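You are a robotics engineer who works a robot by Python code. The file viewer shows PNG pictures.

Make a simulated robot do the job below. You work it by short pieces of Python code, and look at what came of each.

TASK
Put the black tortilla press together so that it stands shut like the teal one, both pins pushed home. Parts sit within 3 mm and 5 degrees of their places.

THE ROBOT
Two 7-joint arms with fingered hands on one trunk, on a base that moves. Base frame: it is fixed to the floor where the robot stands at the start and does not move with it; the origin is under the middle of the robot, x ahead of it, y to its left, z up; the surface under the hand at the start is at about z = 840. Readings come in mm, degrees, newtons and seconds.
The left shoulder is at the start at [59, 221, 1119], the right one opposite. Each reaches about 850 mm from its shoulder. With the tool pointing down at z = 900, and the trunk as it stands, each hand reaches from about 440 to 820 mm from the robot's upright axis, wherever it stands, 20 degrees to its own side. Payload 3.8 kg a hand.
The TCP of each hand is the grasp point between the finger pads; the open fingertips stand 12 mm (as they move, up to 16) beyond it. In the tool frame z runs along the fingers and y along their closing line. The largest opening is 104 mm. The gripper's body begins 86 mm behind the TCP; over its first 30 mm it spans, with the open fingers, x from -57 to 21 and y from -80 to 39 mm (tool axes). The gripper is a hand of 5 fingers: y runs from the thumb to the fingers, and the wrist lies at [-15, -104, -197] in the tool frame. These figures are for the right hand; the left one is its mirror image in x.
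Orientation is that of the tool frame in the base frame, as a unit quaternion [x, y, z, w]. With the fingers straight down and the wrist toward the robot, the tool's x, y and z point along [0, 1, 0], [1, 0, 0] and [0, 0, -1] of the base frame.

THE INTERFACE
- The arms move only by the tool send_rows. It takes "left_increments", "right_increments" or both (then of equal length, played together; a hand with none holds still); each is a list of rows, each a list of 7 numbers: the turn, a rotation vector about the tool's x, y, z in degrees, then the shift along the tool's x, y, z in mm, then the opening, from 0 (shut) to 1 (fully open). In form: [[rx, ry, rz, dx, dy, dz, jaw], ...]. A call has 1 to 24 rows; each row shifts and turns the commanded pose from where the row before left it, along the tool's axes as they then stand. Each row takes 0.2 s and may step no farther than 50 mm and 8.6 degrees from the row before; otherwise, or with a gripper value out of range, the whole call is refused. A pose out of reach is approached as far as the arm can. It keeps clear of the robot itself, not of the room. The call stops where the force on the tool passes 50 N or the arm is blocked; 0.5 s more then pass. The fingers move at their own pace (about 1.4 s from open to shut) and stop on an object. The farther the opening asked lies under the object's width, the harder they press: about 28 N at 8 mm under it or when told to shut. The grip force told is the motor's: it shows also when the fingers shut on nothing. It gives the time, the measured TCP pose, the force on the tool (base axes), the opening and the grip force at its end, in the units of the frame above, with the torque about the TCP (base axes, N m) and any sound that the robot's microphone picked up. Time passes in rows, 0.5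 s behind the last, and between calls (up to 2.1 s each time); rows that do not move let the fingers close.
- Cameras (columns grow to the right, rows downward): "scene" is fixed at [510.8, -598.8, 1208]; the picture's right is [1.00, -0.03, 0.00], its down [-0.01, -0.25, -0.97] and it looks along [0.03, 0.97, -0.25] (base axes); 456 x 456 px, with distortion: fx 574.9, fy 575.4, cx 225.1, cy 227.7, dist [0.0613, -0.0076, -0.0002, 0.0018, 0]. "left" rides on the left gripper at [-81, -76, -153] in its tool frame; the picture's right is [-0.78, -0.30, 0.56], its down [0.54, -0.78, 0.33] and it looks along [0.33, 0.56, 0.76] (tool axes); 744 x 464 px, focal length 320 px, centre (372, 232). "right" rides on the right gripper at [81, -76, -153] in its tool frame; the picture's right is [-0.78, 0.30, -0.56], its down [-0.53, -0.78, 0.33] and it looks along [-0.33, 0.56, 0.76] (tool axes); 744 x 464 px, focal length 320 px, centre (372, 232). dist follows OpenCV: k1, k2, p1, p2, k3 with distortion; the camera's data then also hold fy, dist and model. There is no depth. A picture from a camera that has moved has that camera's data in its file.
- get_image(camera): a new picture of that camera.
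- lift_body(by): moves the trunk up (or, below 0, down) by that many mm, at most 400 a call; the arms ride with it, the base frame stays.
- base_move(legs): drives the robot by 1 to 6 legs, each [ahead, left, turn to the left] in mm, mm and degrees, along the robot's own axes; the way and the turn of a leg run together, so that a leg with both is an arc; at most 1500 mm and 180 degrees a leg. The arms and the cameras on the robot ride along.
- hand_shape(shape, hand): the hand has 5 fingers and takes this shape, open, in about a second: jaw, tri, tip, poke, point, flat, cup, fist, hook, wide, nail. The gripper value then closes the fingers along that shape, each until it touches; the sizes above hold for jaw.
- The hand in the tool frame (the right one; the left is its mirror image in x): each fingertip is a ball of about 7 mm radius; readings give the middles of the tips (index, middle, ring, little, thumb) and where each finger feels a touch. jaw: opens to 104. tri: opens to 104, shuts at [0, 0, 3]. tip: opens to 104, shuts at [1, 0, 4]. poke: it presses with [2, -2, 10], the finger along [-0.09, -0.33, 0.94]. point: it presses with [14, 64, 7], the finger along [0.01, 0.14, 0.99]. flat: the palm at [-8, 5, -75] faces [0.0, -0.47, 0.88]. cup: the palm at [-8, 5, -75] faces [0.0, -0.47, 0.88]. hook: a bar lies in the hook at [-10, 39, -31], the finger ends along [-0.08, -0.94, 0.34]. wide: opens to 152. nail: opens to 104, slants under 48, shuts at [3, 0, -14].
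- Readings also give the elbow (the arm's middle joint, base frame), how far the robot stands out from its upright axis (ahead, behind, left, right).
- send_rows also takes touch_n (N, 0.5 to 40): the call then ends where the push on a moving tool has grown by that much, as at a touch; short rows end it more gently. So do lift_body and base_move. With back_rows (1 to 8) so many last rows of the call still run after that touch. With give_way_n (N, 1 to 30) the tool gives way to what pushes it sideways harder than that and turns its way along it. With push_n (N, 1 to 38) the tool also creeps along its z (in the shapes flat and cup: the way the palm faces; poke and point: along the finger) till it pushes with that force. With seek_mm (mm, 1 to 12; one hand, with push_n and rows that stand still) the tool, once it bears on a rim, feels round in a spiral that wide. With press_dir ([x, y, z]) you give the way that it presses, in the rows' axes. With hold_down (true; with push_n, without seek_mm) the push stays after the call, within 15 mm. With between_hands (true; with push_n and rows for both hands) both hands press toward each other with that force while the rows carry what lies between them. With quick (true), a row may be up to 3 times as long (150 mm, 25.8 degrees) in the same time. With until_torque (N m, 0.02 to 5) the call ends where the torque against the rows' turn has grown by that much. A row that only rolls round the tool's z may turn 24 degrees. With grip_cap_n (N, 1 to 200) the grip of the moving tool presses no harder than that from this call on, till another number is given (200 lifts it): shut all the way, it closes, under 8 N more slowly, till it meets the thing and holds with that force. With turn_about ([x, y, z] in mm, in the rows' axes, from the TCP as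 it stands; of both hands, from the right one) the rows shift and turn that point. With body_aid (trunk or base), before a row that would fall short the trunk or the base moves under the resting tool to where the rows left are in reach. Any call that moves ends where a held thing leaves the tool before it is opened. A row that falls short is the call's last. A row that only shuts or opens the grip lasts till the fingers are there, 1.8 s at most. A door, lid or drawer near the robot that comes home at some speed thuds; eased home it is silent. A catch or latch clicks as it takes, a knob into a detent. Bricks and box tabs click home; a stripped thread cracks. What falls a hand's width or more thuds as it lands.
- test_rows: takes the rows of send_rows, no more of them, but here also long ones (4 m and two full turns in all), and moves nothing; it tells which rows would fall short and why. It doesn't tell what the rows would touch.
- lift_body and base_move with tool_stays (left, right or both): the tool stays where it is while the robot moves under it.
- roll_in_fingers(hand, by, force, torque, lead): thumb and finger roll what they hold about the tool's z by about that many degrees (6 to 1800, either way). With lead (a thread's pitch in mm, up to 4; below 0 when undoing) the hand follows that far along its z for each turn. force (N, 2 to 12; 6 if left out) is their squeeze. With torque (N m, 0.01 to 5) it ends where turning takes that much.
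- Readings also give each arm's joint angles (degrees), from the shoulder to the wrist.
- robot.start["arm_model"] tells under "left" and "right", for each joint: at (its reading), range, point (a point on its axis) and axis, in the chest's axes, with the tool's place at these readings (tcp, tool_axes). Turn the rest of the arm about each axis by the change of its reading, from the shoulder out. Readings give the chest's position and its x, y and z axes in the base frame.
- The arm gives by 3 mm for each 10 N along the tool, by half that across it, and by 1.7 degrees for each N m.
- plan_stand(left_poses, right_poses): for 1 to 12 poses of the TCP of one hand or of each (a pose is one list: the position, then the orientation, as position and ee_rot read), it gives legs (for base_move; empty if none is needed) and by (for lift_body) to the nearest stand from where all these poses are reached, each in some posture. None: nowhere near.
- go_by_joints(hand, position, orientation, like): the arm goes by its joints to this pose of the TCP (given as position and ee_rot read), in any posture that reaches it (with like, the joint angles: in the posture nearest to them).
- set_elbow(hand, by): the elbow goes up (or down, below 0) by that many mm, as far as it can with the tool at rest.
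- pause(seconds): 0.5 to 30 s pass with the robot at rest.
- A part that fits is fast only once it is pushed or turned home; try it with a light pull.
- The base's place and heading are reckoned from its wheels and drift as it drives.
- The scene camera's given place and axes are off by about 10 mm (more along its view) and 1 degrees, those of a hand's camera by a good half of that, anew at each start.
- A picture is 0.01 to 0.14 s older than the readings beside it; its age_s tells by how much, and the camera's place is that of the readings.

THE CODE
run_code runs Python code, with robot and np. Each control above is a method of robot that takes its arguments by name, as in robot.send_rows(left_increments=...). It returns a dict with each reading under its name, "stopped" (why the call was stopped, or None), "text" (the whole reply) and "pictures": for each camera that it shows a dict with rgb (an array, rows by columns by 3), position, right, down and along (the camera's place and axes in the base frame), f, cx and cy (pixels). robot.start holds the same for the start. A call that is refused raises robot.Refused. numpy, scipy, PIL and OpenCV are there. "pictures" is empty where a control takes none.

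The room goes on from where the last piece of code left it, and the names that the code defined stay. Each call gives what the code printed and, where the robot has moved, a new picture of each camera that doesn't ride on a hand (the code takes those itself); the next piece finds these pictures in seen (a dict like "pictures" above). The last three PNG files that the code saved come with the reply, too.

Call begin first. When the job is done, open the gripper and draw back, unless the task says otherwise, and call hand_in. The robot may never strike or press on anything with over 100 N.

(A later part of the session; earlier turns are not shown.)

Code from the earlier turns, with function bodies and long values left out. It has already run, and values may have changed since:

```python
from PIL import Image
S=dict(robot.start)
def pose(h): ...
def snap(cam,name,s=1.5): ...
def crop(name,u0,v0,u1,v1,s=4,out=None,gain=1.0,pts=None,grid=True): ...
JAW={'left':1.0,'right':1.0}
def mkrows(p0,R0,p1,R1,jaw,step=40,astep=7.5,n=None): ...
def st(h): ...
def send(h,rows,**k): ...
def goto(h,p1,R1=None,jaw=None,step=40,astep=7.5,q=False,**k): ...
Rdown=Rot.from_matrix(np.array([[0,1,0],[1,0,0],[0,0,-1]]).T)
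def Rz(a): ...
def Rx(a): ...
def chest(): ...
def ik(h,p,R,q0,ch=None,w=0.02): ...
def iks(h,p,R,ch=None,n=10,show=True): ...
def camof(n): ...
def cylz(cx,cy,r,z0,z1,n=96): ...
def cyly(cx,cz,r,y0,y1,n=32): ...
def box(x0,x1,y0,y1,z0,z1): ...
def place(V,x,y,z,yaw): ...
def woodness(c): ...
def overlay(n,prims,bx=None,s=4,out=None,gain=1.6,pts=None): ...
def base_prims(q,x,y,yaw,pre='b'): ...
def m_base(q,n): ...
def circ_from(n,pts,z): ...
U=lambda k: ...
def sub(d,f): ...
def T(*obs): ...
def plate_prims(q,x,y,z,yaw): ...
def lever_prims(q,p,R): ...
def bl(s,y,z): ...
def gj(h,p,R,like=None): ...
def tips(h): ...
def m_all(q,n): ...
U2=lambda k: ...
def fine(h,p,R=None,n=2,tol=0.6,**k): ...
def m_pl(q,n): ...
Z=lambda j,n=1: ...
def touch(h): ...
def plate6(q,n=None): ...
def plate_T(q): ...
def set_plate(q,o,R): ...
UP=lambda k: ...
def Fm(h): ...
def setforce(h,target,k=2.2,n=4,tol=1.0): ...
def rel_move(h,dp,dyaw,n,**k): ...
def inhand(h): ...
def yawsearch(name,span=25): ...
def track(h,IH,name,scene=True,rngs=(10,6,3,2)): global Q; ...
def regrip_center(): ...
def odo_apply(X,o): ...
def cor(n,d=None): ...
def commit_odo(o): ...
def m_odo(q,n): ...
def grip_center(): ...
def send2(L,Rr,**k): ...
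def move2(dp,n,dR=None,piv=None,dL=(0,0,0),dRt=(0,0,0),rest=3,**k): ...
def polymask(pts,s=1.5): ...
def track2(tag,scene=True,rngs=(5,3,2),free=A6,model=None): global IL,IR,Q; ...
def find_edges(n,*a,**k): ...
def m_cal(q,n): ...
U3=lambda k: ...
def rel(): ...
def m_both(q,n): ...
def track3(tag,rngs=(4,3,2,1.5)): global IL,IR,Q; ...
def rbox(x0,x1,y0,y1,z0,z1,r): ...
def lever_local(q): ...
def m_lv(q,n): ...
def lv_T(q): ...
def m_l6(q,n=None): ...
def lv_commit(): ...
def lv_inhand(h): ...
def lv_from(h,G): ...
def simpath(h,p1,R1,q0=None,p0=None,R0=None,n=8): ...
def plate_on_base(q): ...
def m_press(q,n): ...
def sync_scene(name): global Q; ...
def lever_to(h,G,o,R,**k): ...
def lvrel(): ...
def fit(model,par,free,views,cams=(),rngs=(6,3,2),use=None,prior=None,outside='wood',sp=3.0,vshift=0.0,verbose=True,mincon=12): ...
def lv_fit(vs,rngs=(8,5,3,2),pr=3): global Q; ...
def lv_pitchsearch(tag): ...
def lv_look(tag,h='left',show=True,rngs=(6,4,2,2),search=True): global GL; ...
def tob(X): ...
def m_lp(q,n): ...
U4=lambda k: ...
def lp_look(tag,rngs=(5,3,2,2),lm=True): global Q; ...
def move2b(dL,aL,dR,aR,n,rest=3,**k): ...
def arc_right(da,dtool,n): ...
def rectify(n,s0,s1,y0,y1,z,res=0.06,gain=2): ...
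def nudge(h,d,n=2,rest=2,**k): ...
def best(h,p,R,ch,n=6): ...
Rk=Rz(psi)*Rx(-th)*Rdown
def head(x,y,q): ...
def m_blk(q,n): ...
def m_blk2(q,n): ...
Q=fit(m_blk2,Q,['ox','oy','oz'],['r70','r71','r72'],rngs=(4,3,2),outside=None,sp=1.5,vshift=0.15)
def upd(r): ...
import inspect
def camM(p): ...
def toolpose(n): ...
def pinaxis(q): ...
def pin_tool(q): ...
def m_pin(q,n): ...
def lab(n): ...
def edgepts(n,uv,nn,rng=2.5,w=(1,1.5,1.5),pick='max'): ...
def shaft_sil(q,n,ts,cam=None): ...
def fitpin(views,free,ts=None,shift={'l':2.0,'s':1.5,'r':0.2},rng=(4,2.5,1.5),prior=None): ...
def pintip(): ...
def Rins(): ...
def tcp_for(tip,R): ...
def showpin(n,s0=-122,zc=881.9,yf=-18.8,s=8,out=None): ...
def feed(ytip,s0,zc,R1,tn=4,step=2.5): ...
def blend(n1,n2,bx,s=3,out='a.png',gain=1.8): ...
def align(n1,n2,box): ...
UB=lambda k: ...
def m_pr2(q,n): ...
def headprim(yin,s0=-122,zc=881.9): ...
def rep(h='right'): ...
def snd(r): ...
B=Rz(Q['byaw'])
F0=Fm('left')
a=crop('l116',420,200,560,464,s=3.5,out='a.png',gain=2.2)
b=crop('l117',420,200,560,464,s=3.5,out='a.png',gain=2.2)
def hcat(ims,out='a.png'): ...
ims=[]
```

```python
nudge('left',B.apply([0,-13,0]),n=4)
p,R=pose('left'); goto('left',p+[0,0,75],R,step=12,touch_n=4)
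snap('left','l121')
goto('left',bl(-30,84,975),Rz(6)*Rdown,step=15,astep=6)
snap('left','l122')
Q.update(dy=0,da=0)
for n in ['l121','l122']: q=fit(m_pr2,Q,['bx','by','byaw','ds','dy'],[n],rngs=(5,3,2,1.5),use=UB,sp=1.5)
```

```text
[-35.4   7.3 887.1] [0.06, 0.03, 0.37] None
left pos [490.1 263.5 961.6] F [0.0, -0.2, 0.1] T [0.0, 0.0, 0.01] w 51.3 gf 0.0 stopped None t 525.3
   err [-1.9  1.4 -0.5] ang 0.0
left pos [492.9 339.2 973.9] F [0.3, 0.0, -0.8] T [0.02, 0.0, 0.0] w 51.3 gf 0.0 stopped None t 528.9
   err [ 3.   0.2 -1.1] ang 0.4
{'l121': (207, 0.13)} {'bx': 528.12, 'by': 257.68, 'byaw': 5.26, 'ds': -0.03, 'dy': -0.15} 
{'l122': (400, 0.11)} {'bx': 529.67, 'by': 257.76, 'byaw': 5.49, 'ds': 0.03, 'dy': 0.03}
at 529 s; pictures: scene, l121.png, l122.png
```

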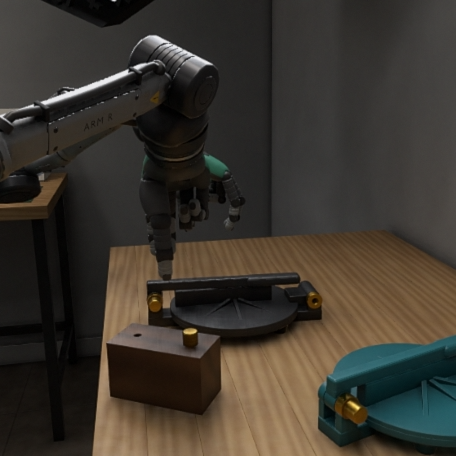

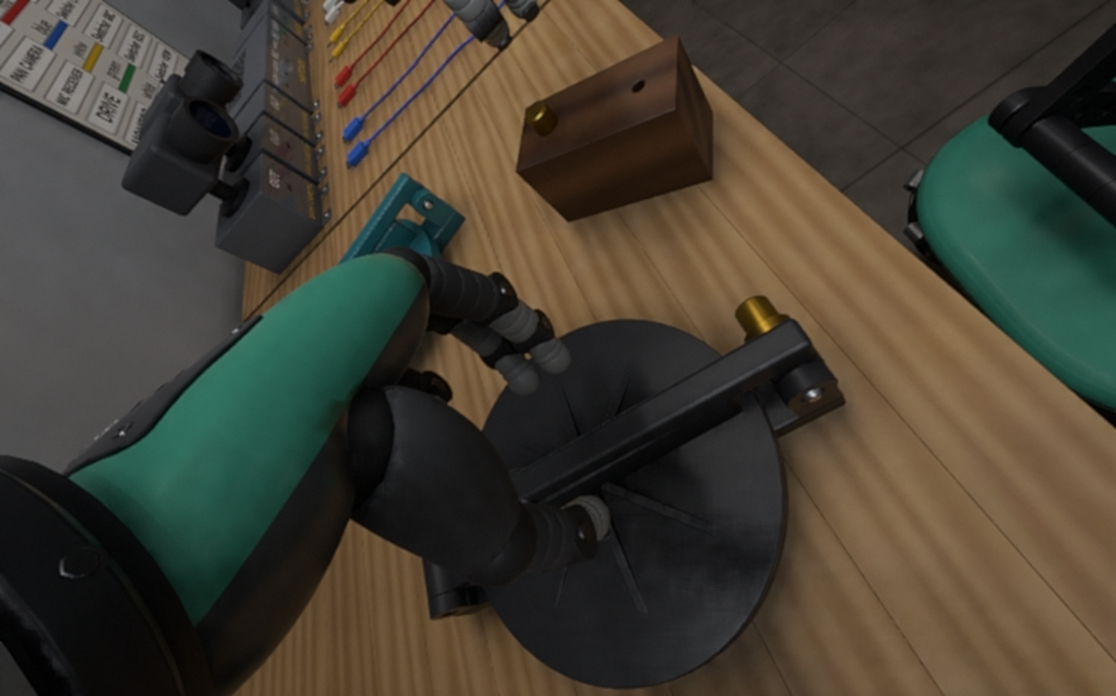

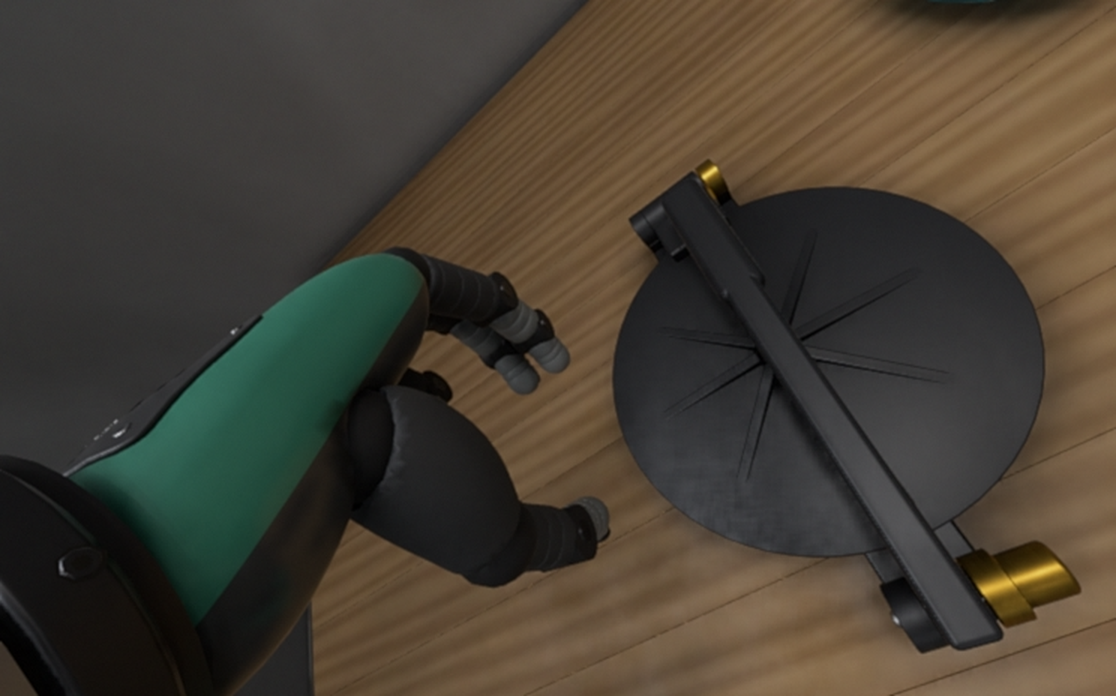

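```python
Q.update(bx=528.7,by=257.8,byaw=5.45,ds=0,dy=0,da=0); B=Rz(Q['byaw'])
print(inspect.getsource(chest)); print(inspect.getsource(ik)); print(S['robot x, y, heading'])
pB=np.array([468.5,22.5,919.5])-Rk.apply([0.5,-0.5,3.3])
print('pick here'); iks('right',pB,Rk); 
def chat(x,y,dz=0):
    c=chest(); o=np.array(S['robot x, y, heading']); return (c[0]+[x-o[0],y-o[1],dz],)+tuple(c[1:])
Rf=Rz(Q['byaw'])*Rx(40)*Rdown
for xy in [(0,100),(30,100),(30,150),(60,120)]:
    ch=chat(*xy); print('base',xy)
    print(' pick'); iks('right',pB,Rk,ch); print(' pick up'); iks('right',pB+[0,0,90],Rk,ch)
    print(' ins0'); iks('right',bl(122,-112,875),Rf,ch); print(' ins1'); iks('right',bl(122,-45,875),Rf,ch)
    print(' clamp'); iks('right',bl(122,-15,875),Rz(95.5)*Rdown,ch)
```

```text
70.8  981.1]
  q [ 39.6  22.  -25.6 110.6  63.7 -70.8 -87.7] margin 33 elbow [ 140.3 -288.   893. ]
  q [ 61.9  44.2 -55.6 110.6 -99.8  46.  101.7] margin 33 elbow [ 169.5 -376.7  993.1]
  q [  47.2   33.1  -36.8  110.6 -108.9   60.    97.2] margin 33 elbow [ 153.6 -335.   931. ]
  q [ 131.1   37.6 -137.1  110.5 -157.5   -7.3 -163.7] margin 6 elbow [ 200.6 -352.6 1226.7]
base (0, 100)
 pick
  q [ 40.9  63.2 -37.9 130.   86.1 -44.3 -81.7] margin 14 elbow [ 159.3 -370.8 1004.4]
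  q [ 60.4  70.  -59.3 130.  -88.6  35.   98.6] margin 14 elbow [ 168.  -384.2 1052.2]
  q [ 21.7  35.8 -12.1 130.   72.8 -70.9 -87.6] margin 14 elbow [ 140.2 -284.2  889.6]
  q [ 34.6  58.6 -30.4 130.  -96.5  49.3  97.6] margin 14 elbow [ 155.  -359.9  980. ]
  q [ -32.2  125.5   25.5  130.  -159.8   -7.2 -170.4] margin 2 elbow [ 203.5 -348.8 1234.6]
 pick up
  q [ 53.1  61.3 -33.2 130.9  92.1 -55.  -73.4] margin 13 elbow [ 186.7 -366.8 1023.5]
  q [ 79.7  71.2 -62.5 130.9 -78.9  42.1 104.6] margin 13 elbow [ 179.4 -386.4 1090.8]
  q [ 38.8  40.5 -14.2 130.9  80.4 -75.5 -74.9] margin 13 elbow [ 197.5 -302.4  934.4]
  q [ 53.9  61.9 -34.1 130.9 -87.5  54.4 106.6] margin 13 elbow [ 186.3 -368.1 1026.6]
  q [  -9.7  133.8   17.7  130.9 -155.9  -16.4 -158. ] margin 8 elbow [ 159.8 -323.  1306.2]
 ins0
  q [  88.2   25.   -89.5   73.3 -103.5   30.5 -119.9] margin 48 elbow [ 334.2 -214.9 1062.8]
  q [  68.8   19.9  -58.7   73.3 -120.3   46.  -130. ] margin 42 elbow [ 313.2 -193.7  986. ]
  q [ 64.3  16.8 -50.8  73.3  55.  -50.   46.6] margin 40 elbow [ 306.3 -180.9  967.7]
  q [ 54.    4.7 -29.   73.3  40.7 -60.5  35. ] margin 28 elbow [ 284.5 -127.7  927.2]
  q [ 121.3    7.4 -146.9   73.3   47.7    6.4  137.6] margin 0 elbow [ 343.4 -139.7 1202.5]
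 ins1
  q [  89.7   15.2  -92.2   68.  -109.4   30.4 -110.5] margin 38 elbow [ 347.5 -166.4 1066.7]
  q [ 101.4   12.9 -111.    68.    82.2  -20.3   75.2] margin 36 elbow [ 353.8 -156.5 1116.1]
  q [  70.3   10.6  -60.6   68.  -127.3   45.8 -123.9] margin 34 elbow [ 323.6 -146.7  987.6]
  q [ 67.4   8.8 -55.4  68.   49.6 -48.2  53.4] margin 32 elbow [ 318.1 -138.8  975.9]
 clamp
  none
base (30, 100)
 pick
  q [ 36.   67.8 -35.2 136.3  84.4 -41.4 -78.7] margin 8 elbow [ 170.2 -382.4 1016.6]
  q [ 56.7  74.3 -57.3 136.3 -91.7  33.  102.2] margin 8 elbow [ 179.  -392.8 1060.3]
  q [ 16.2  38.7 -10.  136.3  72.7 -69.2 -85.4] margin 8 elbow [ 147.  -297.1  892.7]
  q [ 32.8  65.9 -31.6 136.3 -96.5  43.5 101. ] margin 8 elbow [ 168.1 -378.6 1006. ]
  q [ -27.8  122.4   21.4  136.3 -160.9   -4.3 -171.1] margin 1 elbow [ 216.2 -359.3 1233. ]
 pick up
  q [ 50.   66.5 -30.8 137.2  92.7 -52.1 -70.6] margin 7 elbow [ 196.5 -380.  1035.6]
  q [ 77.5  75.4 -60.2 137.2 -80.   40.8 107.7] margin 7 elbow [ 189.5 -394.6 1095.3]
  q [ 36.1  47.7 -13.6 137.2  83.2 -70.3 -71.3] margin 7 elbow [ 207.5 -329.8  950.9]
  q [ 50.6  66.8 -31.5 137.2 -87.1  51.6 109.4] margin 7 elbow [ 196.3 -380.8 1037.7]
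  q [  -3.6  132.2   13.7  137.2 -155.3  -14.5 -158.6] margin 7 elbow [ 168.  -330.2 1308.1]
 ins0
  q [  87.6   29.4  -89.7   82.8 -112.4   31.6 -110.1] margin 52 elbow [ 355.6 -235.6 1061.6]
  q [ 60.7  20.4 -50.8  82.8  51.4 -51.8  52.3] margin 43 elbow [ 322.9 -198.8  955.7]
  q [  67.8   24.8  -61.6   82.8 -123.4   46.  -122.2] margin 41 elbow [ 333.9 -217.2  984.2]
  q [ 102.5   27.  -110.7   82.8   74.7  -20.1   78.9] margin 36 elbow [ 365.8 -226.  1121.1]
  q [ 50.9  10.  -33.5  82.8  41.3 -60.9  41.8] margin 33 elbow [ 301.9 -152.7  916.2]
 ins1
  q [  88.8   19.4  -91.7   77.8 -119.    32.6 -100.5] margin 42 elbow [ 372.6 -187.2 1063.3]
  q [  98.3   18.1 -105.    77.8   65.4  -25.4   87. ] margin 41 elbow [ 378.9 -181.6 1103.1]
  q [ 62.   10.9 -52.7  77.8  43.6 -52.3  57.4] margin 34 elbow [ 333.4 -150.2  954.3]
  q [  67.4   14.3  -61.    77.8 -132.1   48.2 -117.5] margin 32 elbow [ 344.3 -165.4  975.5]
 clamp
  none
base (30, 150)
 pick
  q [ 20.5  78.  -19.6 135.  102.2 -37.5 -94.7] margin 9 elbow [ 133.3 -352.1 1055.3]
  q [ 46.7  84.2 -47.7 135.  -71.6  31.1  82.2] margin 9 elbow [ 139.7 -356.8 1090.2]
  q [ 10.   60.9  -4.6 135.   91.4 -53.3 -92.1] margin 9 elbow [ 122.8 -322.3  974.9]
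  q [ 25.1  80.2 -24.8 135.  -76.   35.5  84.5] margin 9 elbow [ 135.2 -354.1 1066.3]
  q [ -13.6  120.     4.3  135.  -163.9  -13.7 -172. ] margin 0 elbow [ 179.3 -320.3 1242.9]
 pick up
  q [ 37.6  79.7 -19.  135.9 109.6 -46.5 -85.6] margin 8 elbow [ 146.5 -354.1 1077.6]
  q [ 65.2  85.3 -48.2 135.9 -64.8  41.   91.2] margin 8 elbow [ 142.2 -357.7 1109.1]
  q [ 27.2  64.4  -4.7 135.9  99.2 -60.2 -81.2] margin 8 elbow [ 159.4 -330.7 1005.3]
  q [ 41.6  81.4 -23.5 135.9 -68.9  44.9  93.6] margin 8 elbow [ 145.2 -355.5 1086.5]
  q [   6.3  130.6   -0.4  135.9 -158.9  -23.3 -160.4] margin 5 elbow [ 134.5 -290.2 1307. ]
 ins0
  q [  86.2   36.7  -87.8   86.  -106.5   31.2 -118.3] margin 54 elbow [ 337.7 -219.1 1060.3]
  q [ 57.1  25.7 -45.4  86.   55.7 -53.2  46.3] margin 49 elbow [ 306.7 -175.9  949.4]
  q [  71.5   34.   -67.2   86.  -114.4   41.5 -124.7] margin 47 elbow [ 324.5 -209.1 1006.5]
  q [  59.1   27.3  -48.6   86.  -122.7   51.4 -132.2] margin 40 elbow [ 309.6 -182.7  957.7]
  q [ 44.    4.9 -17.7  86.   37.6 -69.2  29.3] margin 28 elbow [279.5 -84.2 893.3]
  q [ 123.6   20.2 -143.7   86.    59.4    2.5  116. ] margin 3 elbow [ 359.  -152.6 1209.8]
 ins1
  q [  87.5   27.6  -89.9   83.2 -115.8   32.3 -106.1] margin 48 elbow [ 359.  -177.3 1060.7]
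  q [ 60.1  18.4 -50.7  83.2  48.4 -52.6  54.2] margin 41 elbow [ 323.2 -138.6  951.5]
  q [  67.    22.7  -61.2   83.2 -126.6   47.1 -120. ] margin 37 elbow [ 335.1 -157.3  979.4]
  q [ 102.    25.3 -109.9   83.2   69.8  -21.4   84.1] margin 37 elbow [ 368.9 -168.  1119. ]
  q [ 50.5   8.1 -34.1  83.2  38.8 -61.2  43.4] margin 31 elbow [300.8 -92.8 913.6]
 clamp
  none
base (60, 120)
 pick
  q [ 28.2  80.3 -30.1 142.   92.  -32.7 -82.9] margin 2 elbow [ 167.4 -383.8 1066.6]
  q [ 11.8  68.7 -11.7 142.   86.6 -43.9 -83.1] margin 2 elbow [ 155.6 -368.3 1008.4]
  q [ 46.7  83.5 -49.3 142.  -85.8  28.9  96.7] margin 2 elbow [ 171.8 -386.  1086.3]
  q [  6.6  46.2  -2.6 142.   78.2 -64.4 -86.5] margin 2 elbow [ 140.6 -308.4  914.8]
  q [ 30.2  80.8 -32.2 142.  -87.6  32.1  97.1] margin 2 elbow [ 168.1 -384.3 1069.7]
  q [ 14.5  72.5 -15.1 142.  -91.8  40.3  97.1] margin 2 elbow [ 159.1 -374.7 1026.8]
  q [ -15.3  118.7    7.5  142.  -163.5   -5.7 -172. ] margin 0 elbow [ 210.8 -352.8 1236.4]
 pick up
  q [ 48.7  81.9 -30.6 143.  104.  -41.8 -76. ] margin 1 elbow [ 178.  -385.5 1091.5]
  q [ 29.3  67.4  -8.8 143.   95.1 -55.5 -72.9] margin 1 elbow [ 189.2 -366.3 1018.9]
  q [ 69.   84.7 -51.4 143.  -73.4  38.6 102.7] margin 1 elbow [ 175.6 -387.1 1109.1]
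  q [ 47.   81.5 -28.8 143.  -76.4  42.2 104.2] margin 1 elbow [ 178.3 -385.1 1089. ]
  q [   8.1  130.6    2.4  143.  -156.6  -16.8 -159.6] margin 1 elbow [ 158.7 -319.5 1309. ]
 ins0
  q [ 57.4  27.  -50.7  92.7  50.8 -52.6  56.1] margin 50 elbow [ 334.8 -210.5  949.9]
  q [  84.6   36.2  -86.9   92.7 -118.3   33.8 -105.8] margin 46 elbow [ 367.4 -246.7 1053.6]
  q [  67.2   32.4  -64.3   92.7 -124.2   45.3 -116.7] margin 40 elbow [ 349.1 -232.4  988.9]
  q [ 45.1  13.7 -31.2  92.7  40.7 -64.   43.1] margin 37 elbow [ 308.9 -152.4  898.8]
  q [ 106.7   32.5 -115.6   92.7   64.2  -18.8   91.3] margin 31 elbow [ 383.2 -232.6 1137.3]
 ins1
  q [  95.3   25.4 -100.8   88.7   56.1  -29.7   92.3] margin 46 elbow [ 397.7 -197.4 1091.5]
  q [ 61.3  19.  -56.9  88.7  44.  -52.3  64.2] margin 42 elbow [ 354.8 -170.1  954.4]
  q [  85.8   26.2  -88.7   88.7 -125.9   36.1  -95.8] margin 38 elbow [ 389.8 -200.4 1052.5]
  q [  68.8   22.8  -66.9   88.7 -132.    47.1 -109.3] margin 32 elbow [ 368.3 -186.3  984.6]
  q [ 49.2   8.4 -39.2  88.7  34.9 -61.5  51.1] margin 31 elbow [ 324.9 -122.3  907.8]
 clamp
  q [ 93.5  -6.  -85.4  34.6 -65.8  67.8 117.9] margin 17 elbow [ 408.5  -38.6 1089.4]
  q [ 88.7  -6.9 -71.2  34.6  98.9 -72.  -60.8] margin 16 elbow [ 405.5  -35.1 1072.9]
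at 529 s; pictures: none, as the robot has not moved
```

```python
upd(robot.hand_shape(shape='tip',hand='right')); JAW['right']=1
send('right',Z(0.6,3)); send('right',Z(0.4,3))
print(S['right_joint angles']); q=simpath('right',pB+[0,0,70],Rk,n=6); simpath('right',pB,Rk,q0=q,p0=pB+[0,0,70],R0=Rk,n=2)
goto('right',pB+[0,0,70],Rk,step=15,astep=5)
r=goto('right',pB+[0,0,25],Rk,step=8,touch_n=3)
touch('right'); snap('right','r123'); snap('scene','s123',0)
```

```text
[101.3, 27.3, -77.1, 80.2, 113.8, -76.0, -43.1]
   [ 96.  30. -71.  87. 106. -73. -46.] e 0.0 m 42 [ 247. -314. 1111.]
   [ 92.  34. -68.  93. 101. -70. -49.] e 0.0 m 45 [ 238. -330. 1096.]
   [ 88.  37. -65.  99.  96. -66. -54.] e 0.0 m 45 [ 228. -344. 1079.]
   [ 83.  40. -62. 104.  91. -61. -59.] e 0.0 m 40 [ 216. -358. 1064.]
   [ 79.  43. -61. 108.  89. -55. -65.] e 0.0 m 36 [ 202. -371. 1051.]
   [ 75.  46. -59. 112.  86. -49. -73.] e 0.0 m 32 [ 187. -383. 1038.]
   [ 68.  45. -57. 111.  83. -48. -75.] e 0.0 m 33 [ 179. -380. 1013.]
   [ 62.  44. -55. 111.  80. -46. -78.] e 0.0 m 33 [ 169. -376.  992.]
right pos [464.4  22.  991.4] F [0.2, 0.9, 0.9] T [0.0, 0.0, 0.01] w 39.5 gf 0.0 stopped None t 535.2
   err [-1.9 -0.1 -0.6] ang 0.5
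right pos [466.9  23.  946.4] F [-0.2, -0.7, 0.8] T [-0.01, 0.0, 0.02] w 39.5 gf 0.1 stopped None t 537.4
   err [ 0.6  0.9 -0.6] ang 0.2
right tips [[-0.1, 26.8, 4.5], [-8.9, -4.2, -47.2], [-24.5, -7.5, -55.2], [-36.2, -7.6, -61.4], [0.4, -28.6, 2.3]] touch None
at 537 s; pictures: scene, r123.png
```

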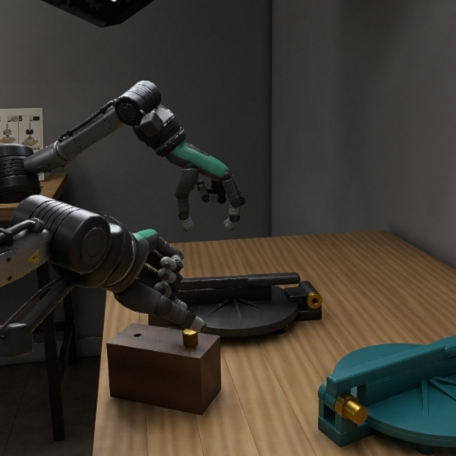

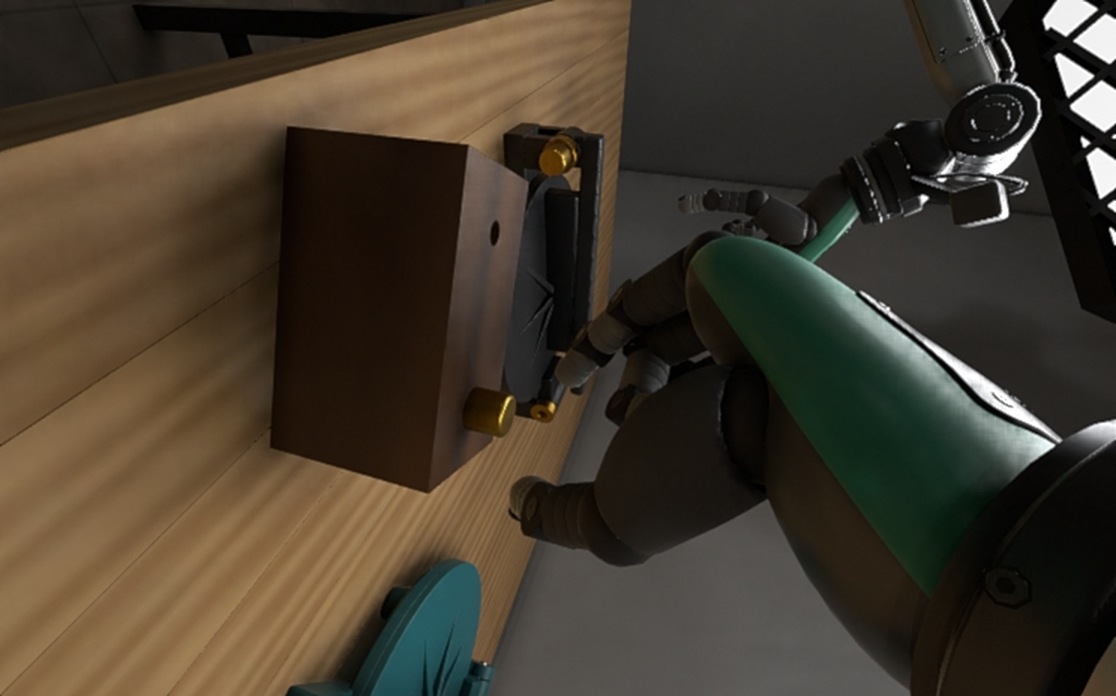

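```python
hb={'h':cylz(468.5,22.5,8.4,910.3,926.6)}
a=overlay('r123',hb,bx=(300,230,400,360),s=6,gain=2,pts=tips('right')[[0,4]])
b=overlay('s123',hb,bx=(165,300,225,360),s=10,gain=2,pts=tips('right')[[0,4]])
hcat([a,b]); print(tips('right')[[0,4]])
```

```text
[[460.1  49.2 943.6]
 [479.   -2.9 944.6]]
at 537 s; pictures: a.png
```

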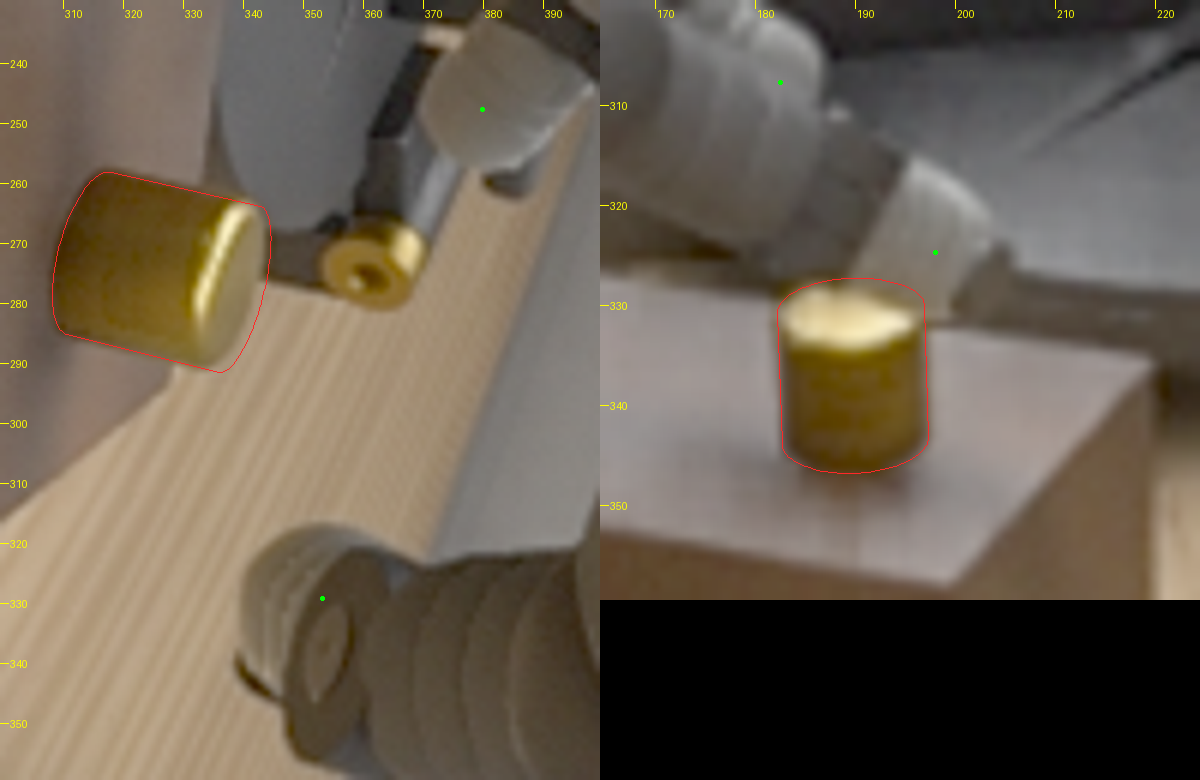

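```python
pB2=pB+np.array([0.8,0.3,0])
r=goto('right',pB2,Rk,step=5,touch_n=3); fine('right',pB2,Rk)
F0=Fm('right')
for j in [0.3,0.24]: send('right',Z(j,3),grip_cap_n=16); 
touch('right'); print(tips('right')[[0,4]], tips('right')[[0,4]].mean(0))
snap('right','r124',0); snap('scene','s124',0)
a=overlay('r124',hb,bx=(320,230,420,340),s=6,gain=2,pts=tips('right')[[0,4]])
b=overlay('s124',hb,bx=(160,305,220,365),s=10,gain=2,pts=tips('right')[[0,4]])
hcat([a,b])
```

```text
right pos [467.6  21.7 922.9] F [-0.3, -0.5, 0.1] T [0.01, -0.02, -0.01] w 39.5 gf 0.0 stopped None t 538.8
   err [ 0.5 -0.7  0.9] ang 0.3
right pos [468.3  21.5 921.2] F [0.5, -0.4, 0.0] T [-0.03, -0.01, 0.0] w 39.5 gf 0.0 stopped None t 539.9
   err [ 1.2 -0.9 -0.8] ang 0.59
right tips [[0.5, 20.4, 5.4], [-8.9, -4.2, -47.2], [-24.9, -7.1, -55.9], [-35.5, -7.8, -62.1], [0.4, -21.1, 2.2]] touch None
[[464.2  41.9 917.1]
 [477.6   2.6 919.6]] [470.9  22.2 918.3]
at 543 s; pictures: scene, a.png
```

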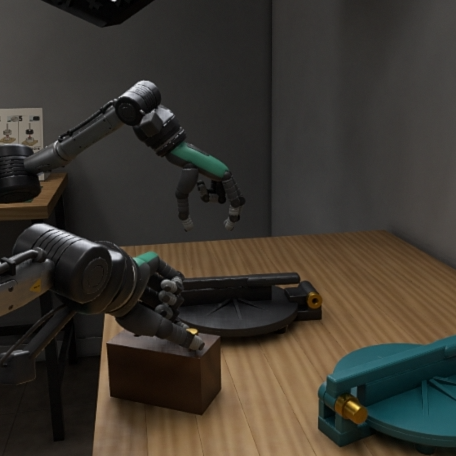

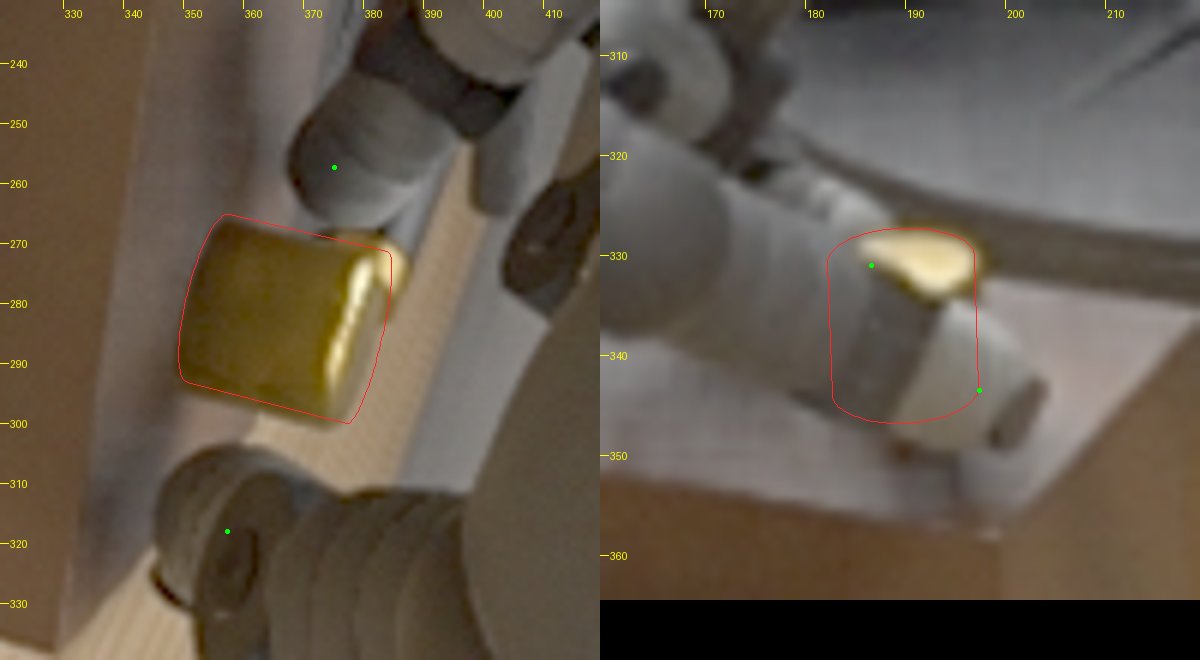

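```python
for j in [0.20,0.16,0.12,0.08]:
    send('right',Z(j,4)); print(j,S['right_width'],S['right_gripper_force'],np.array(S['right_mean force'])-F0); touch('right')
```

```text
0.2 21.1 0.0 [ 0.   0.4 -0.2]
right tips [[0.7, 17.7, 3.9], [-8.9, -4.2, -47.2], [-24.4, -7.0, -55.7], [-35.5, -7.8, -62.1], [0.1, -19.4, 3.0]] touch None
0.16 15.5 2.6 [-0.5  0.4 -0.1]
right tips [[-0.1, 14.0, 4.2], [-8.1, -3.1, -55.2], [-25.4, -5.5, -62.9], [-35.2, -7.7, -67.7], [-0.3, -15.4, 2.9]] touch [[0.5, 7.9, 4.4], None, None, None, [-0.3, -8.9, 4.4]]
0.12 15.2 9.6 [-0.5  0.6  0.4]
right tips [[0.8, 13.1, 4.3], [-8.3, -1.9, -58.5], [-25.2, -4.2, -64.9], [-37.2, -4.9, -69.9], [0.9, -14.2, 1.3]] touch [[1.2, 8.4, 3.9], None, None, None, [0.4, -9.3, 2.8]]
0.08 15.0 16.3 [-0.9  0.5  0.6]
right tips [[1.2, 12.1, 2.9], [-8.3, -1.9, -58.5], [-25.2, -4.2, -64.9], [-37.2, -4.9, -69.9], [0.9, -12.3, 2.1]] touch [[1.4, 8.9, 3.4], None, None, None, [0.6, -8.9, 3.0]]
at 549 s; pictures: scene
```

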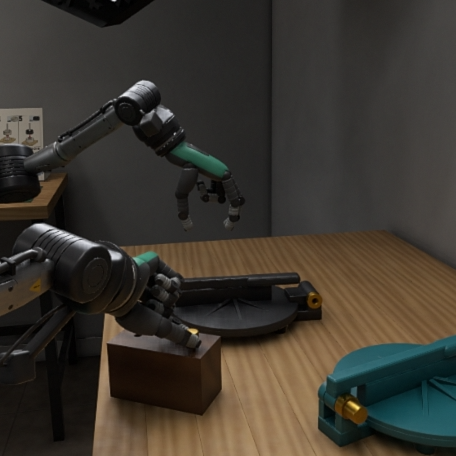

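```python
p0,R0=pose('right'); print(p0)
for i in range(8):
    p,R=pose('right')
    tgt=np.array([p0[0],p0[1],p0[2]+10*(i+1)])
    r=send('right',mkrows(p,R,tgt,R0,JAW['right'],n=4)+Z(JAW['right'],2))
    print(pose('right')[0],(np.array(S.get('right_mean force'))-F0).round(1),S['right_width'],r['stopped'])
    if r['stopped'] or np.linalg.norm(np.array(S.get('right_mean force'))-F0)>5: break
touch('right')
snap('right','r125'); snap('scene','s125',0)
```

```text
[467.6  21.8 921.6]
[467.5  22.8 930.9] [-0.9 -0.  -0.8] 14.3 None
[468.4  21.  942.2] [-0.2  0.4 -1. ] 14.3 None
[466.7  20.7 950.8] [ 0.  -0.3 -0.8] 14.3 None
[467.3  23.4 961.6] [ 0.  -0.1 -1.2] 14.5 None
[468.5  20.8 971.3] [ 0.4 -0.1 -0.7] 14.5 None
[468.2  22.7 982.2] [-0.5 -0.2 -0.7] 14.5 None
[467.9  21.1 991.1] [-0.1 -0.2 -0.5] 14.5 None
[ 465.3   21.3 1001.5] [ 0.2  0.2 -0.9] 14.5 None
right tips [[1.2, 12.1, 2.9], [-8.3, -1.9, -58.5], [-25.2, -4.2, -64.9], [-37.2, -4.9, -69.9], [0.9, -12.3, 2.1]] touch [[1.3, 8.9, 4.0], None, None, None, [0.2, -7.9, 2.6]]
at 560 s; pictures: scene, r125.png
```

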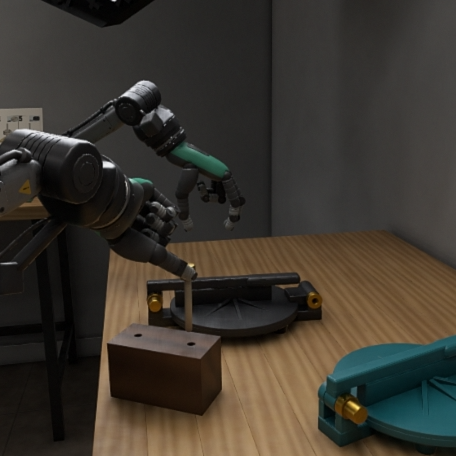

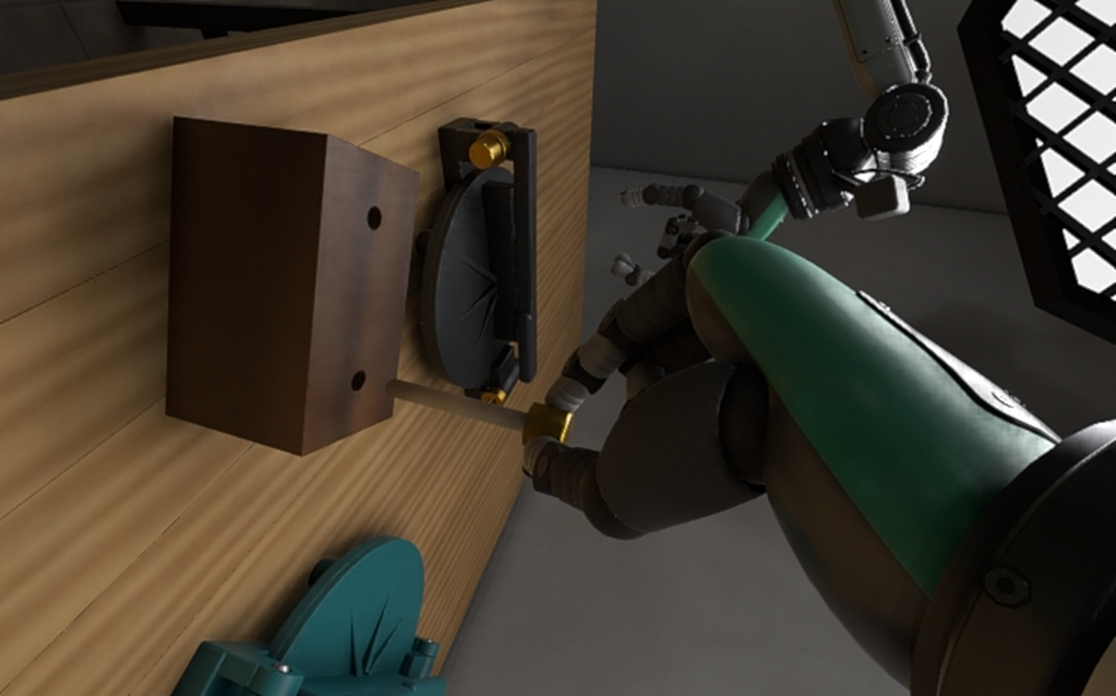

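```python
Q.update(pth=50.3,pph=-3,phy=-0.6,phx=7.2,phz=9.5,pL=62.4)
a=overlay('r125',m_pin(Q,'r125'),s=6,gain=2); b=overlay('s125',m_pin(Q,'s125'),s=8,gain=2); hcat([a,b])
q=fitpin(['r125','s125'],['pth','pph','phy','phx'],prior={'phx':1,'phy':1})
```

```text
{'pth': 51.62, 'pph': 0.59, 'phy': -0.35, 'phx': 7.27} {'r125': array([ 0., -0.]), 's125': array([ 0.2, -0. ])} {'r125': (28, np.float64(0.18)), 's125': (32, np.float64(0.26))}
at 560 s; pictures: a.png
```

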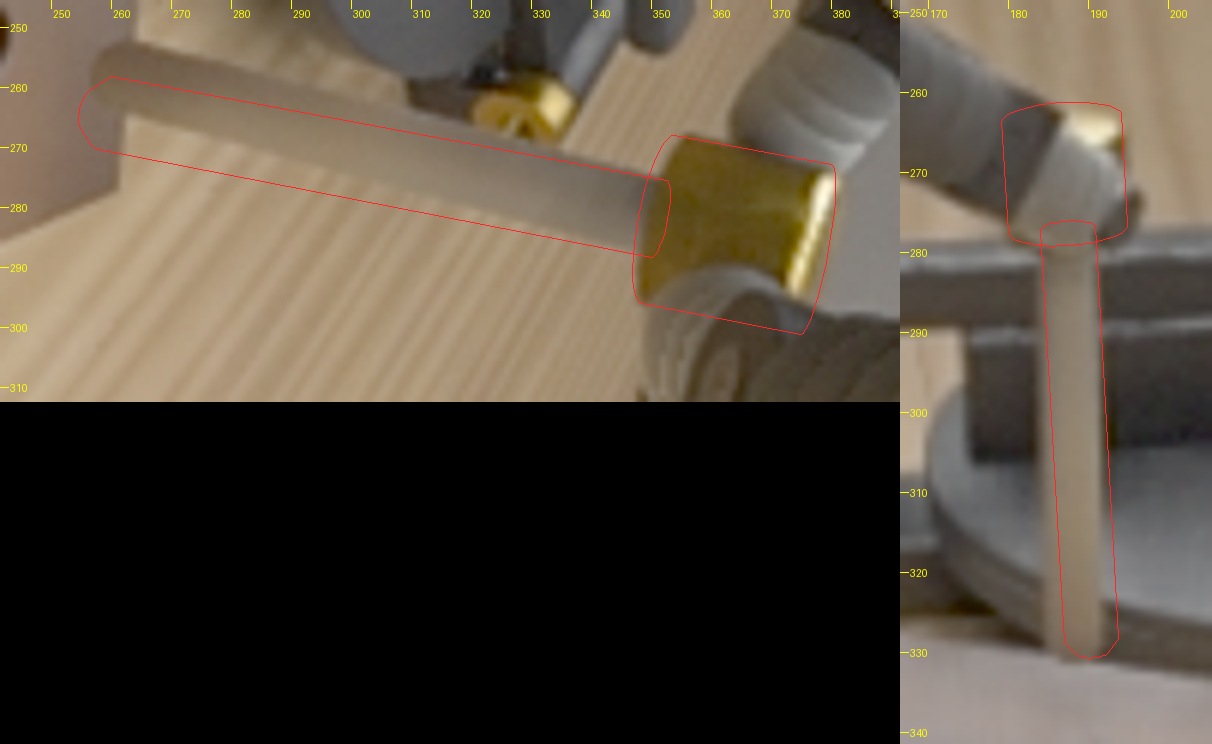

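```python
Q.update({k:q[k] for k in ['pth','pph','phy','phx']})
p,R=pose('right'); goto('right',p+[0,0,25],R,step=8)
o=np.array(S['robot x, y, heading']); d=Rz(-o[2]).apply([70-o[0],135-o[1],0])
r=upd(robot.base_move(legs=[[float(d[0]),float(d[1]),0]])); print(r['stopped'],S['robot x, y, heading']); st('right'); st('left'); touch('right')
snap('left','l126'); snap('right','r126')
```

```text
right pos [ 466.1   21.8 1027.1] F [0.9, -0.6, 0.3] T [-0.02, 0.02, 0.04] w 14.5 gf 15.8 stopped None t 561.2
   err [0.8 0.5 0.6] ang 0.0
None [75.0, 136.3, 0.1]
right pos [ 619.7  128.  1026.4] F [0.6, 0.3, -0.6] T [-0.02, 0.01, -0.01] w 14.5 gf 15.8 stopped None t 563.5
left pos [645.9 443.1 972.6] F [0.5, 0.2, -0.5] T [-0.02, 0.01, -0.04] w 51.3 gf 0.0 stopped None t 563.5
right tips [[1.2, 12.1, 2.9], [-8.3, -1.9, -58.5], [-25.2, -4.2, -64.9], [-37.2, -4.9, -69.9], [0.9, -12.3, 2.1]] touch [[1.9, 7.7, 3.7], None, None, None, [0.0, -7.4, 2.7]]
at 564 s; pictures: scene, l126.png, r126.png
```

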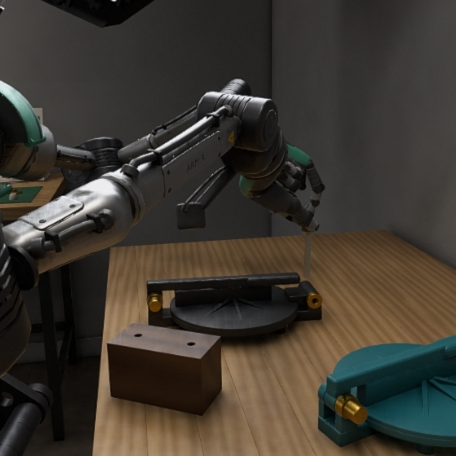

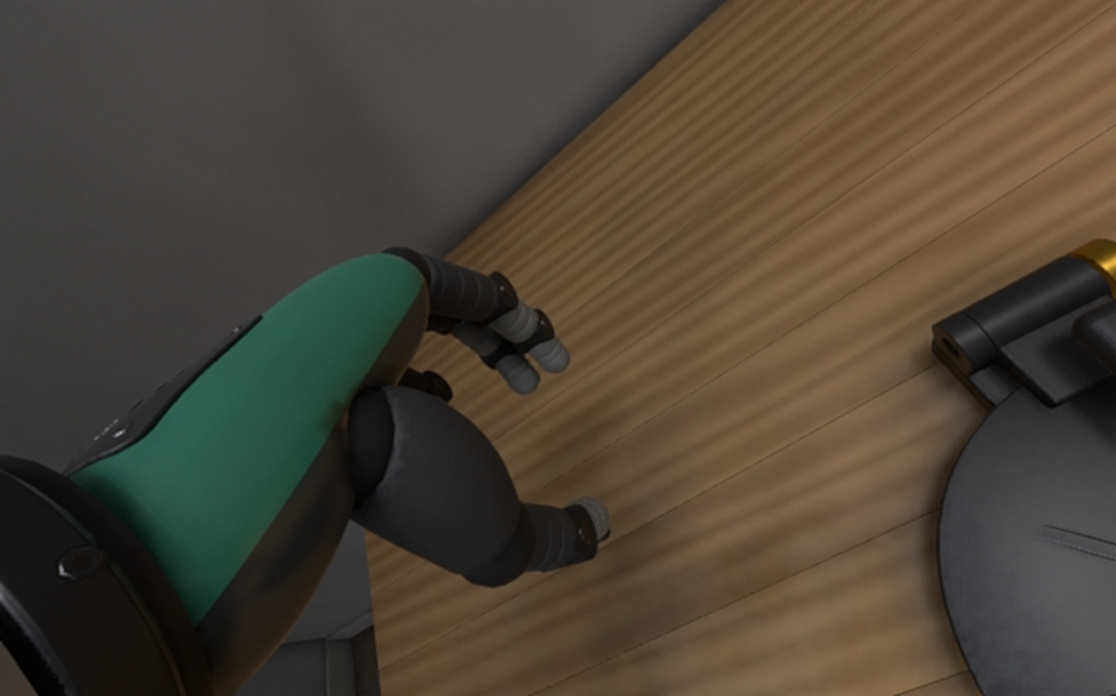

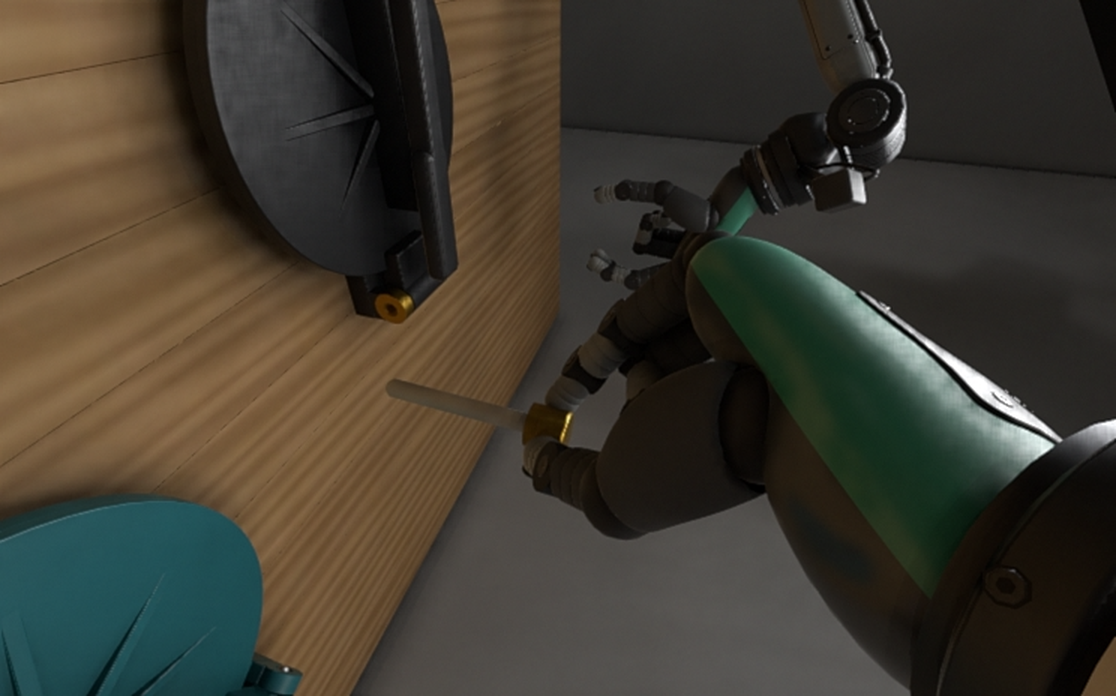

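```python
R1=Rins(); pa=bl(122,-125,975)
print(S['right_joint angles']); q=simpath('right',pa,R1,n=8); simpath('right',bl(122,-112,875),R1,q0=q,p0=pa,R0=R1,n=2)
print(S['left_joint angles']); simpath('left',bl(180,70,975),Rz(6)*Rdown,n=2)
goto('right',pa+[0,0,25],R1,step=15,astep=5); touch('right')
goto('left',bl(180,70,975),Rz(6)*Rdown,step=15)
snap('left','l127'); snap('right','r127')
```

```text
[90.9, 49.1, -71.9, 111.0, 95.5, -43.9, -71.5]
   [ 83.  46. -64. 110.  87. -47. -53.] e 0.0 m 34 [ 350. -277. 1067.]
   [ 79.  44. -60. 109.  81. -48. -36.] e 0.0 m 35 [ 353. -269. 1053.]
   [ 77.  42. -58. 108.  76. -49. -18.] e 0.0 m 36 [ 355. -262. 1043.]
   [ 75.  40. -57. 106.  71. -51.  -1.] e 0.0 m 38 [ 358. -255. 1034.]
   [ 74.  39. -56. 105.  68. -52.  15.] e 0.0 m 39 [ 360. -250. 1030.]
   [ 74.  38. -57. 103.  65. -54.  32.] e 0.0 m 41 [ 362. -246. 1028.]
   [ 72.  36. -55. 101.  63. -57.  47.] e 0.0 m 43 [ 364. -238. 1019.]
   [ 71.  34. -53. 100.  61. -61.  61.] e 0.0 m 44 [ 365. -231. 1011.]
   [ 67.  34. -56.  99.  58. -55.  61.] e 0.0 m 45 [ 356. -230.  993.]
   [ 62.  33. -58.  96.  54. -50.  60.] e 0.0 m 48 [ 348. -224.  974.]
[62.6, 59.4, -35.4, 106.4, 54.1, -85.3, 36.9]
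   [ 80.  55. -56. 102.  55. -82.  45.] e 0.0 m 33 [ 314.  583. 1070.]
   [ 96.  49. -76.  95.  59. -77.  52.] e 0.0 m 38 [ 348.  557. 1111.]
right pos [ 659.8  143.5 1000.7] F [-0.7, -1.0, -0.1] T [-0.03, 0.0, 0.01] w 13.8 gf 7.3 stopped None t 569.7
   err [-2.2 -1.5  0.7] ang 0.4
right tips [[0.1, 13.7, 4.1], [-8.3, -1.9, -58.5], [-26.5, -3.8, -66.0], [-36.6, -4.7, -71.3], [0.3, -13.4, 1.6]] touch [[0.1, 8.8, 4.6], None, None, None, [-0.4, -8.0, 3.7]]
left pos [699.5 344.3 974.1] F [-0.7, -0.7, -0.1] T [0.04, 0.01, 0.01] w 51.3 gf 0.0 stopped None t 571.9
   err [-1.7 -0.3 -0.9] ang 0.5
at 572 s; pictures: scene, l127.png, r127.png
```

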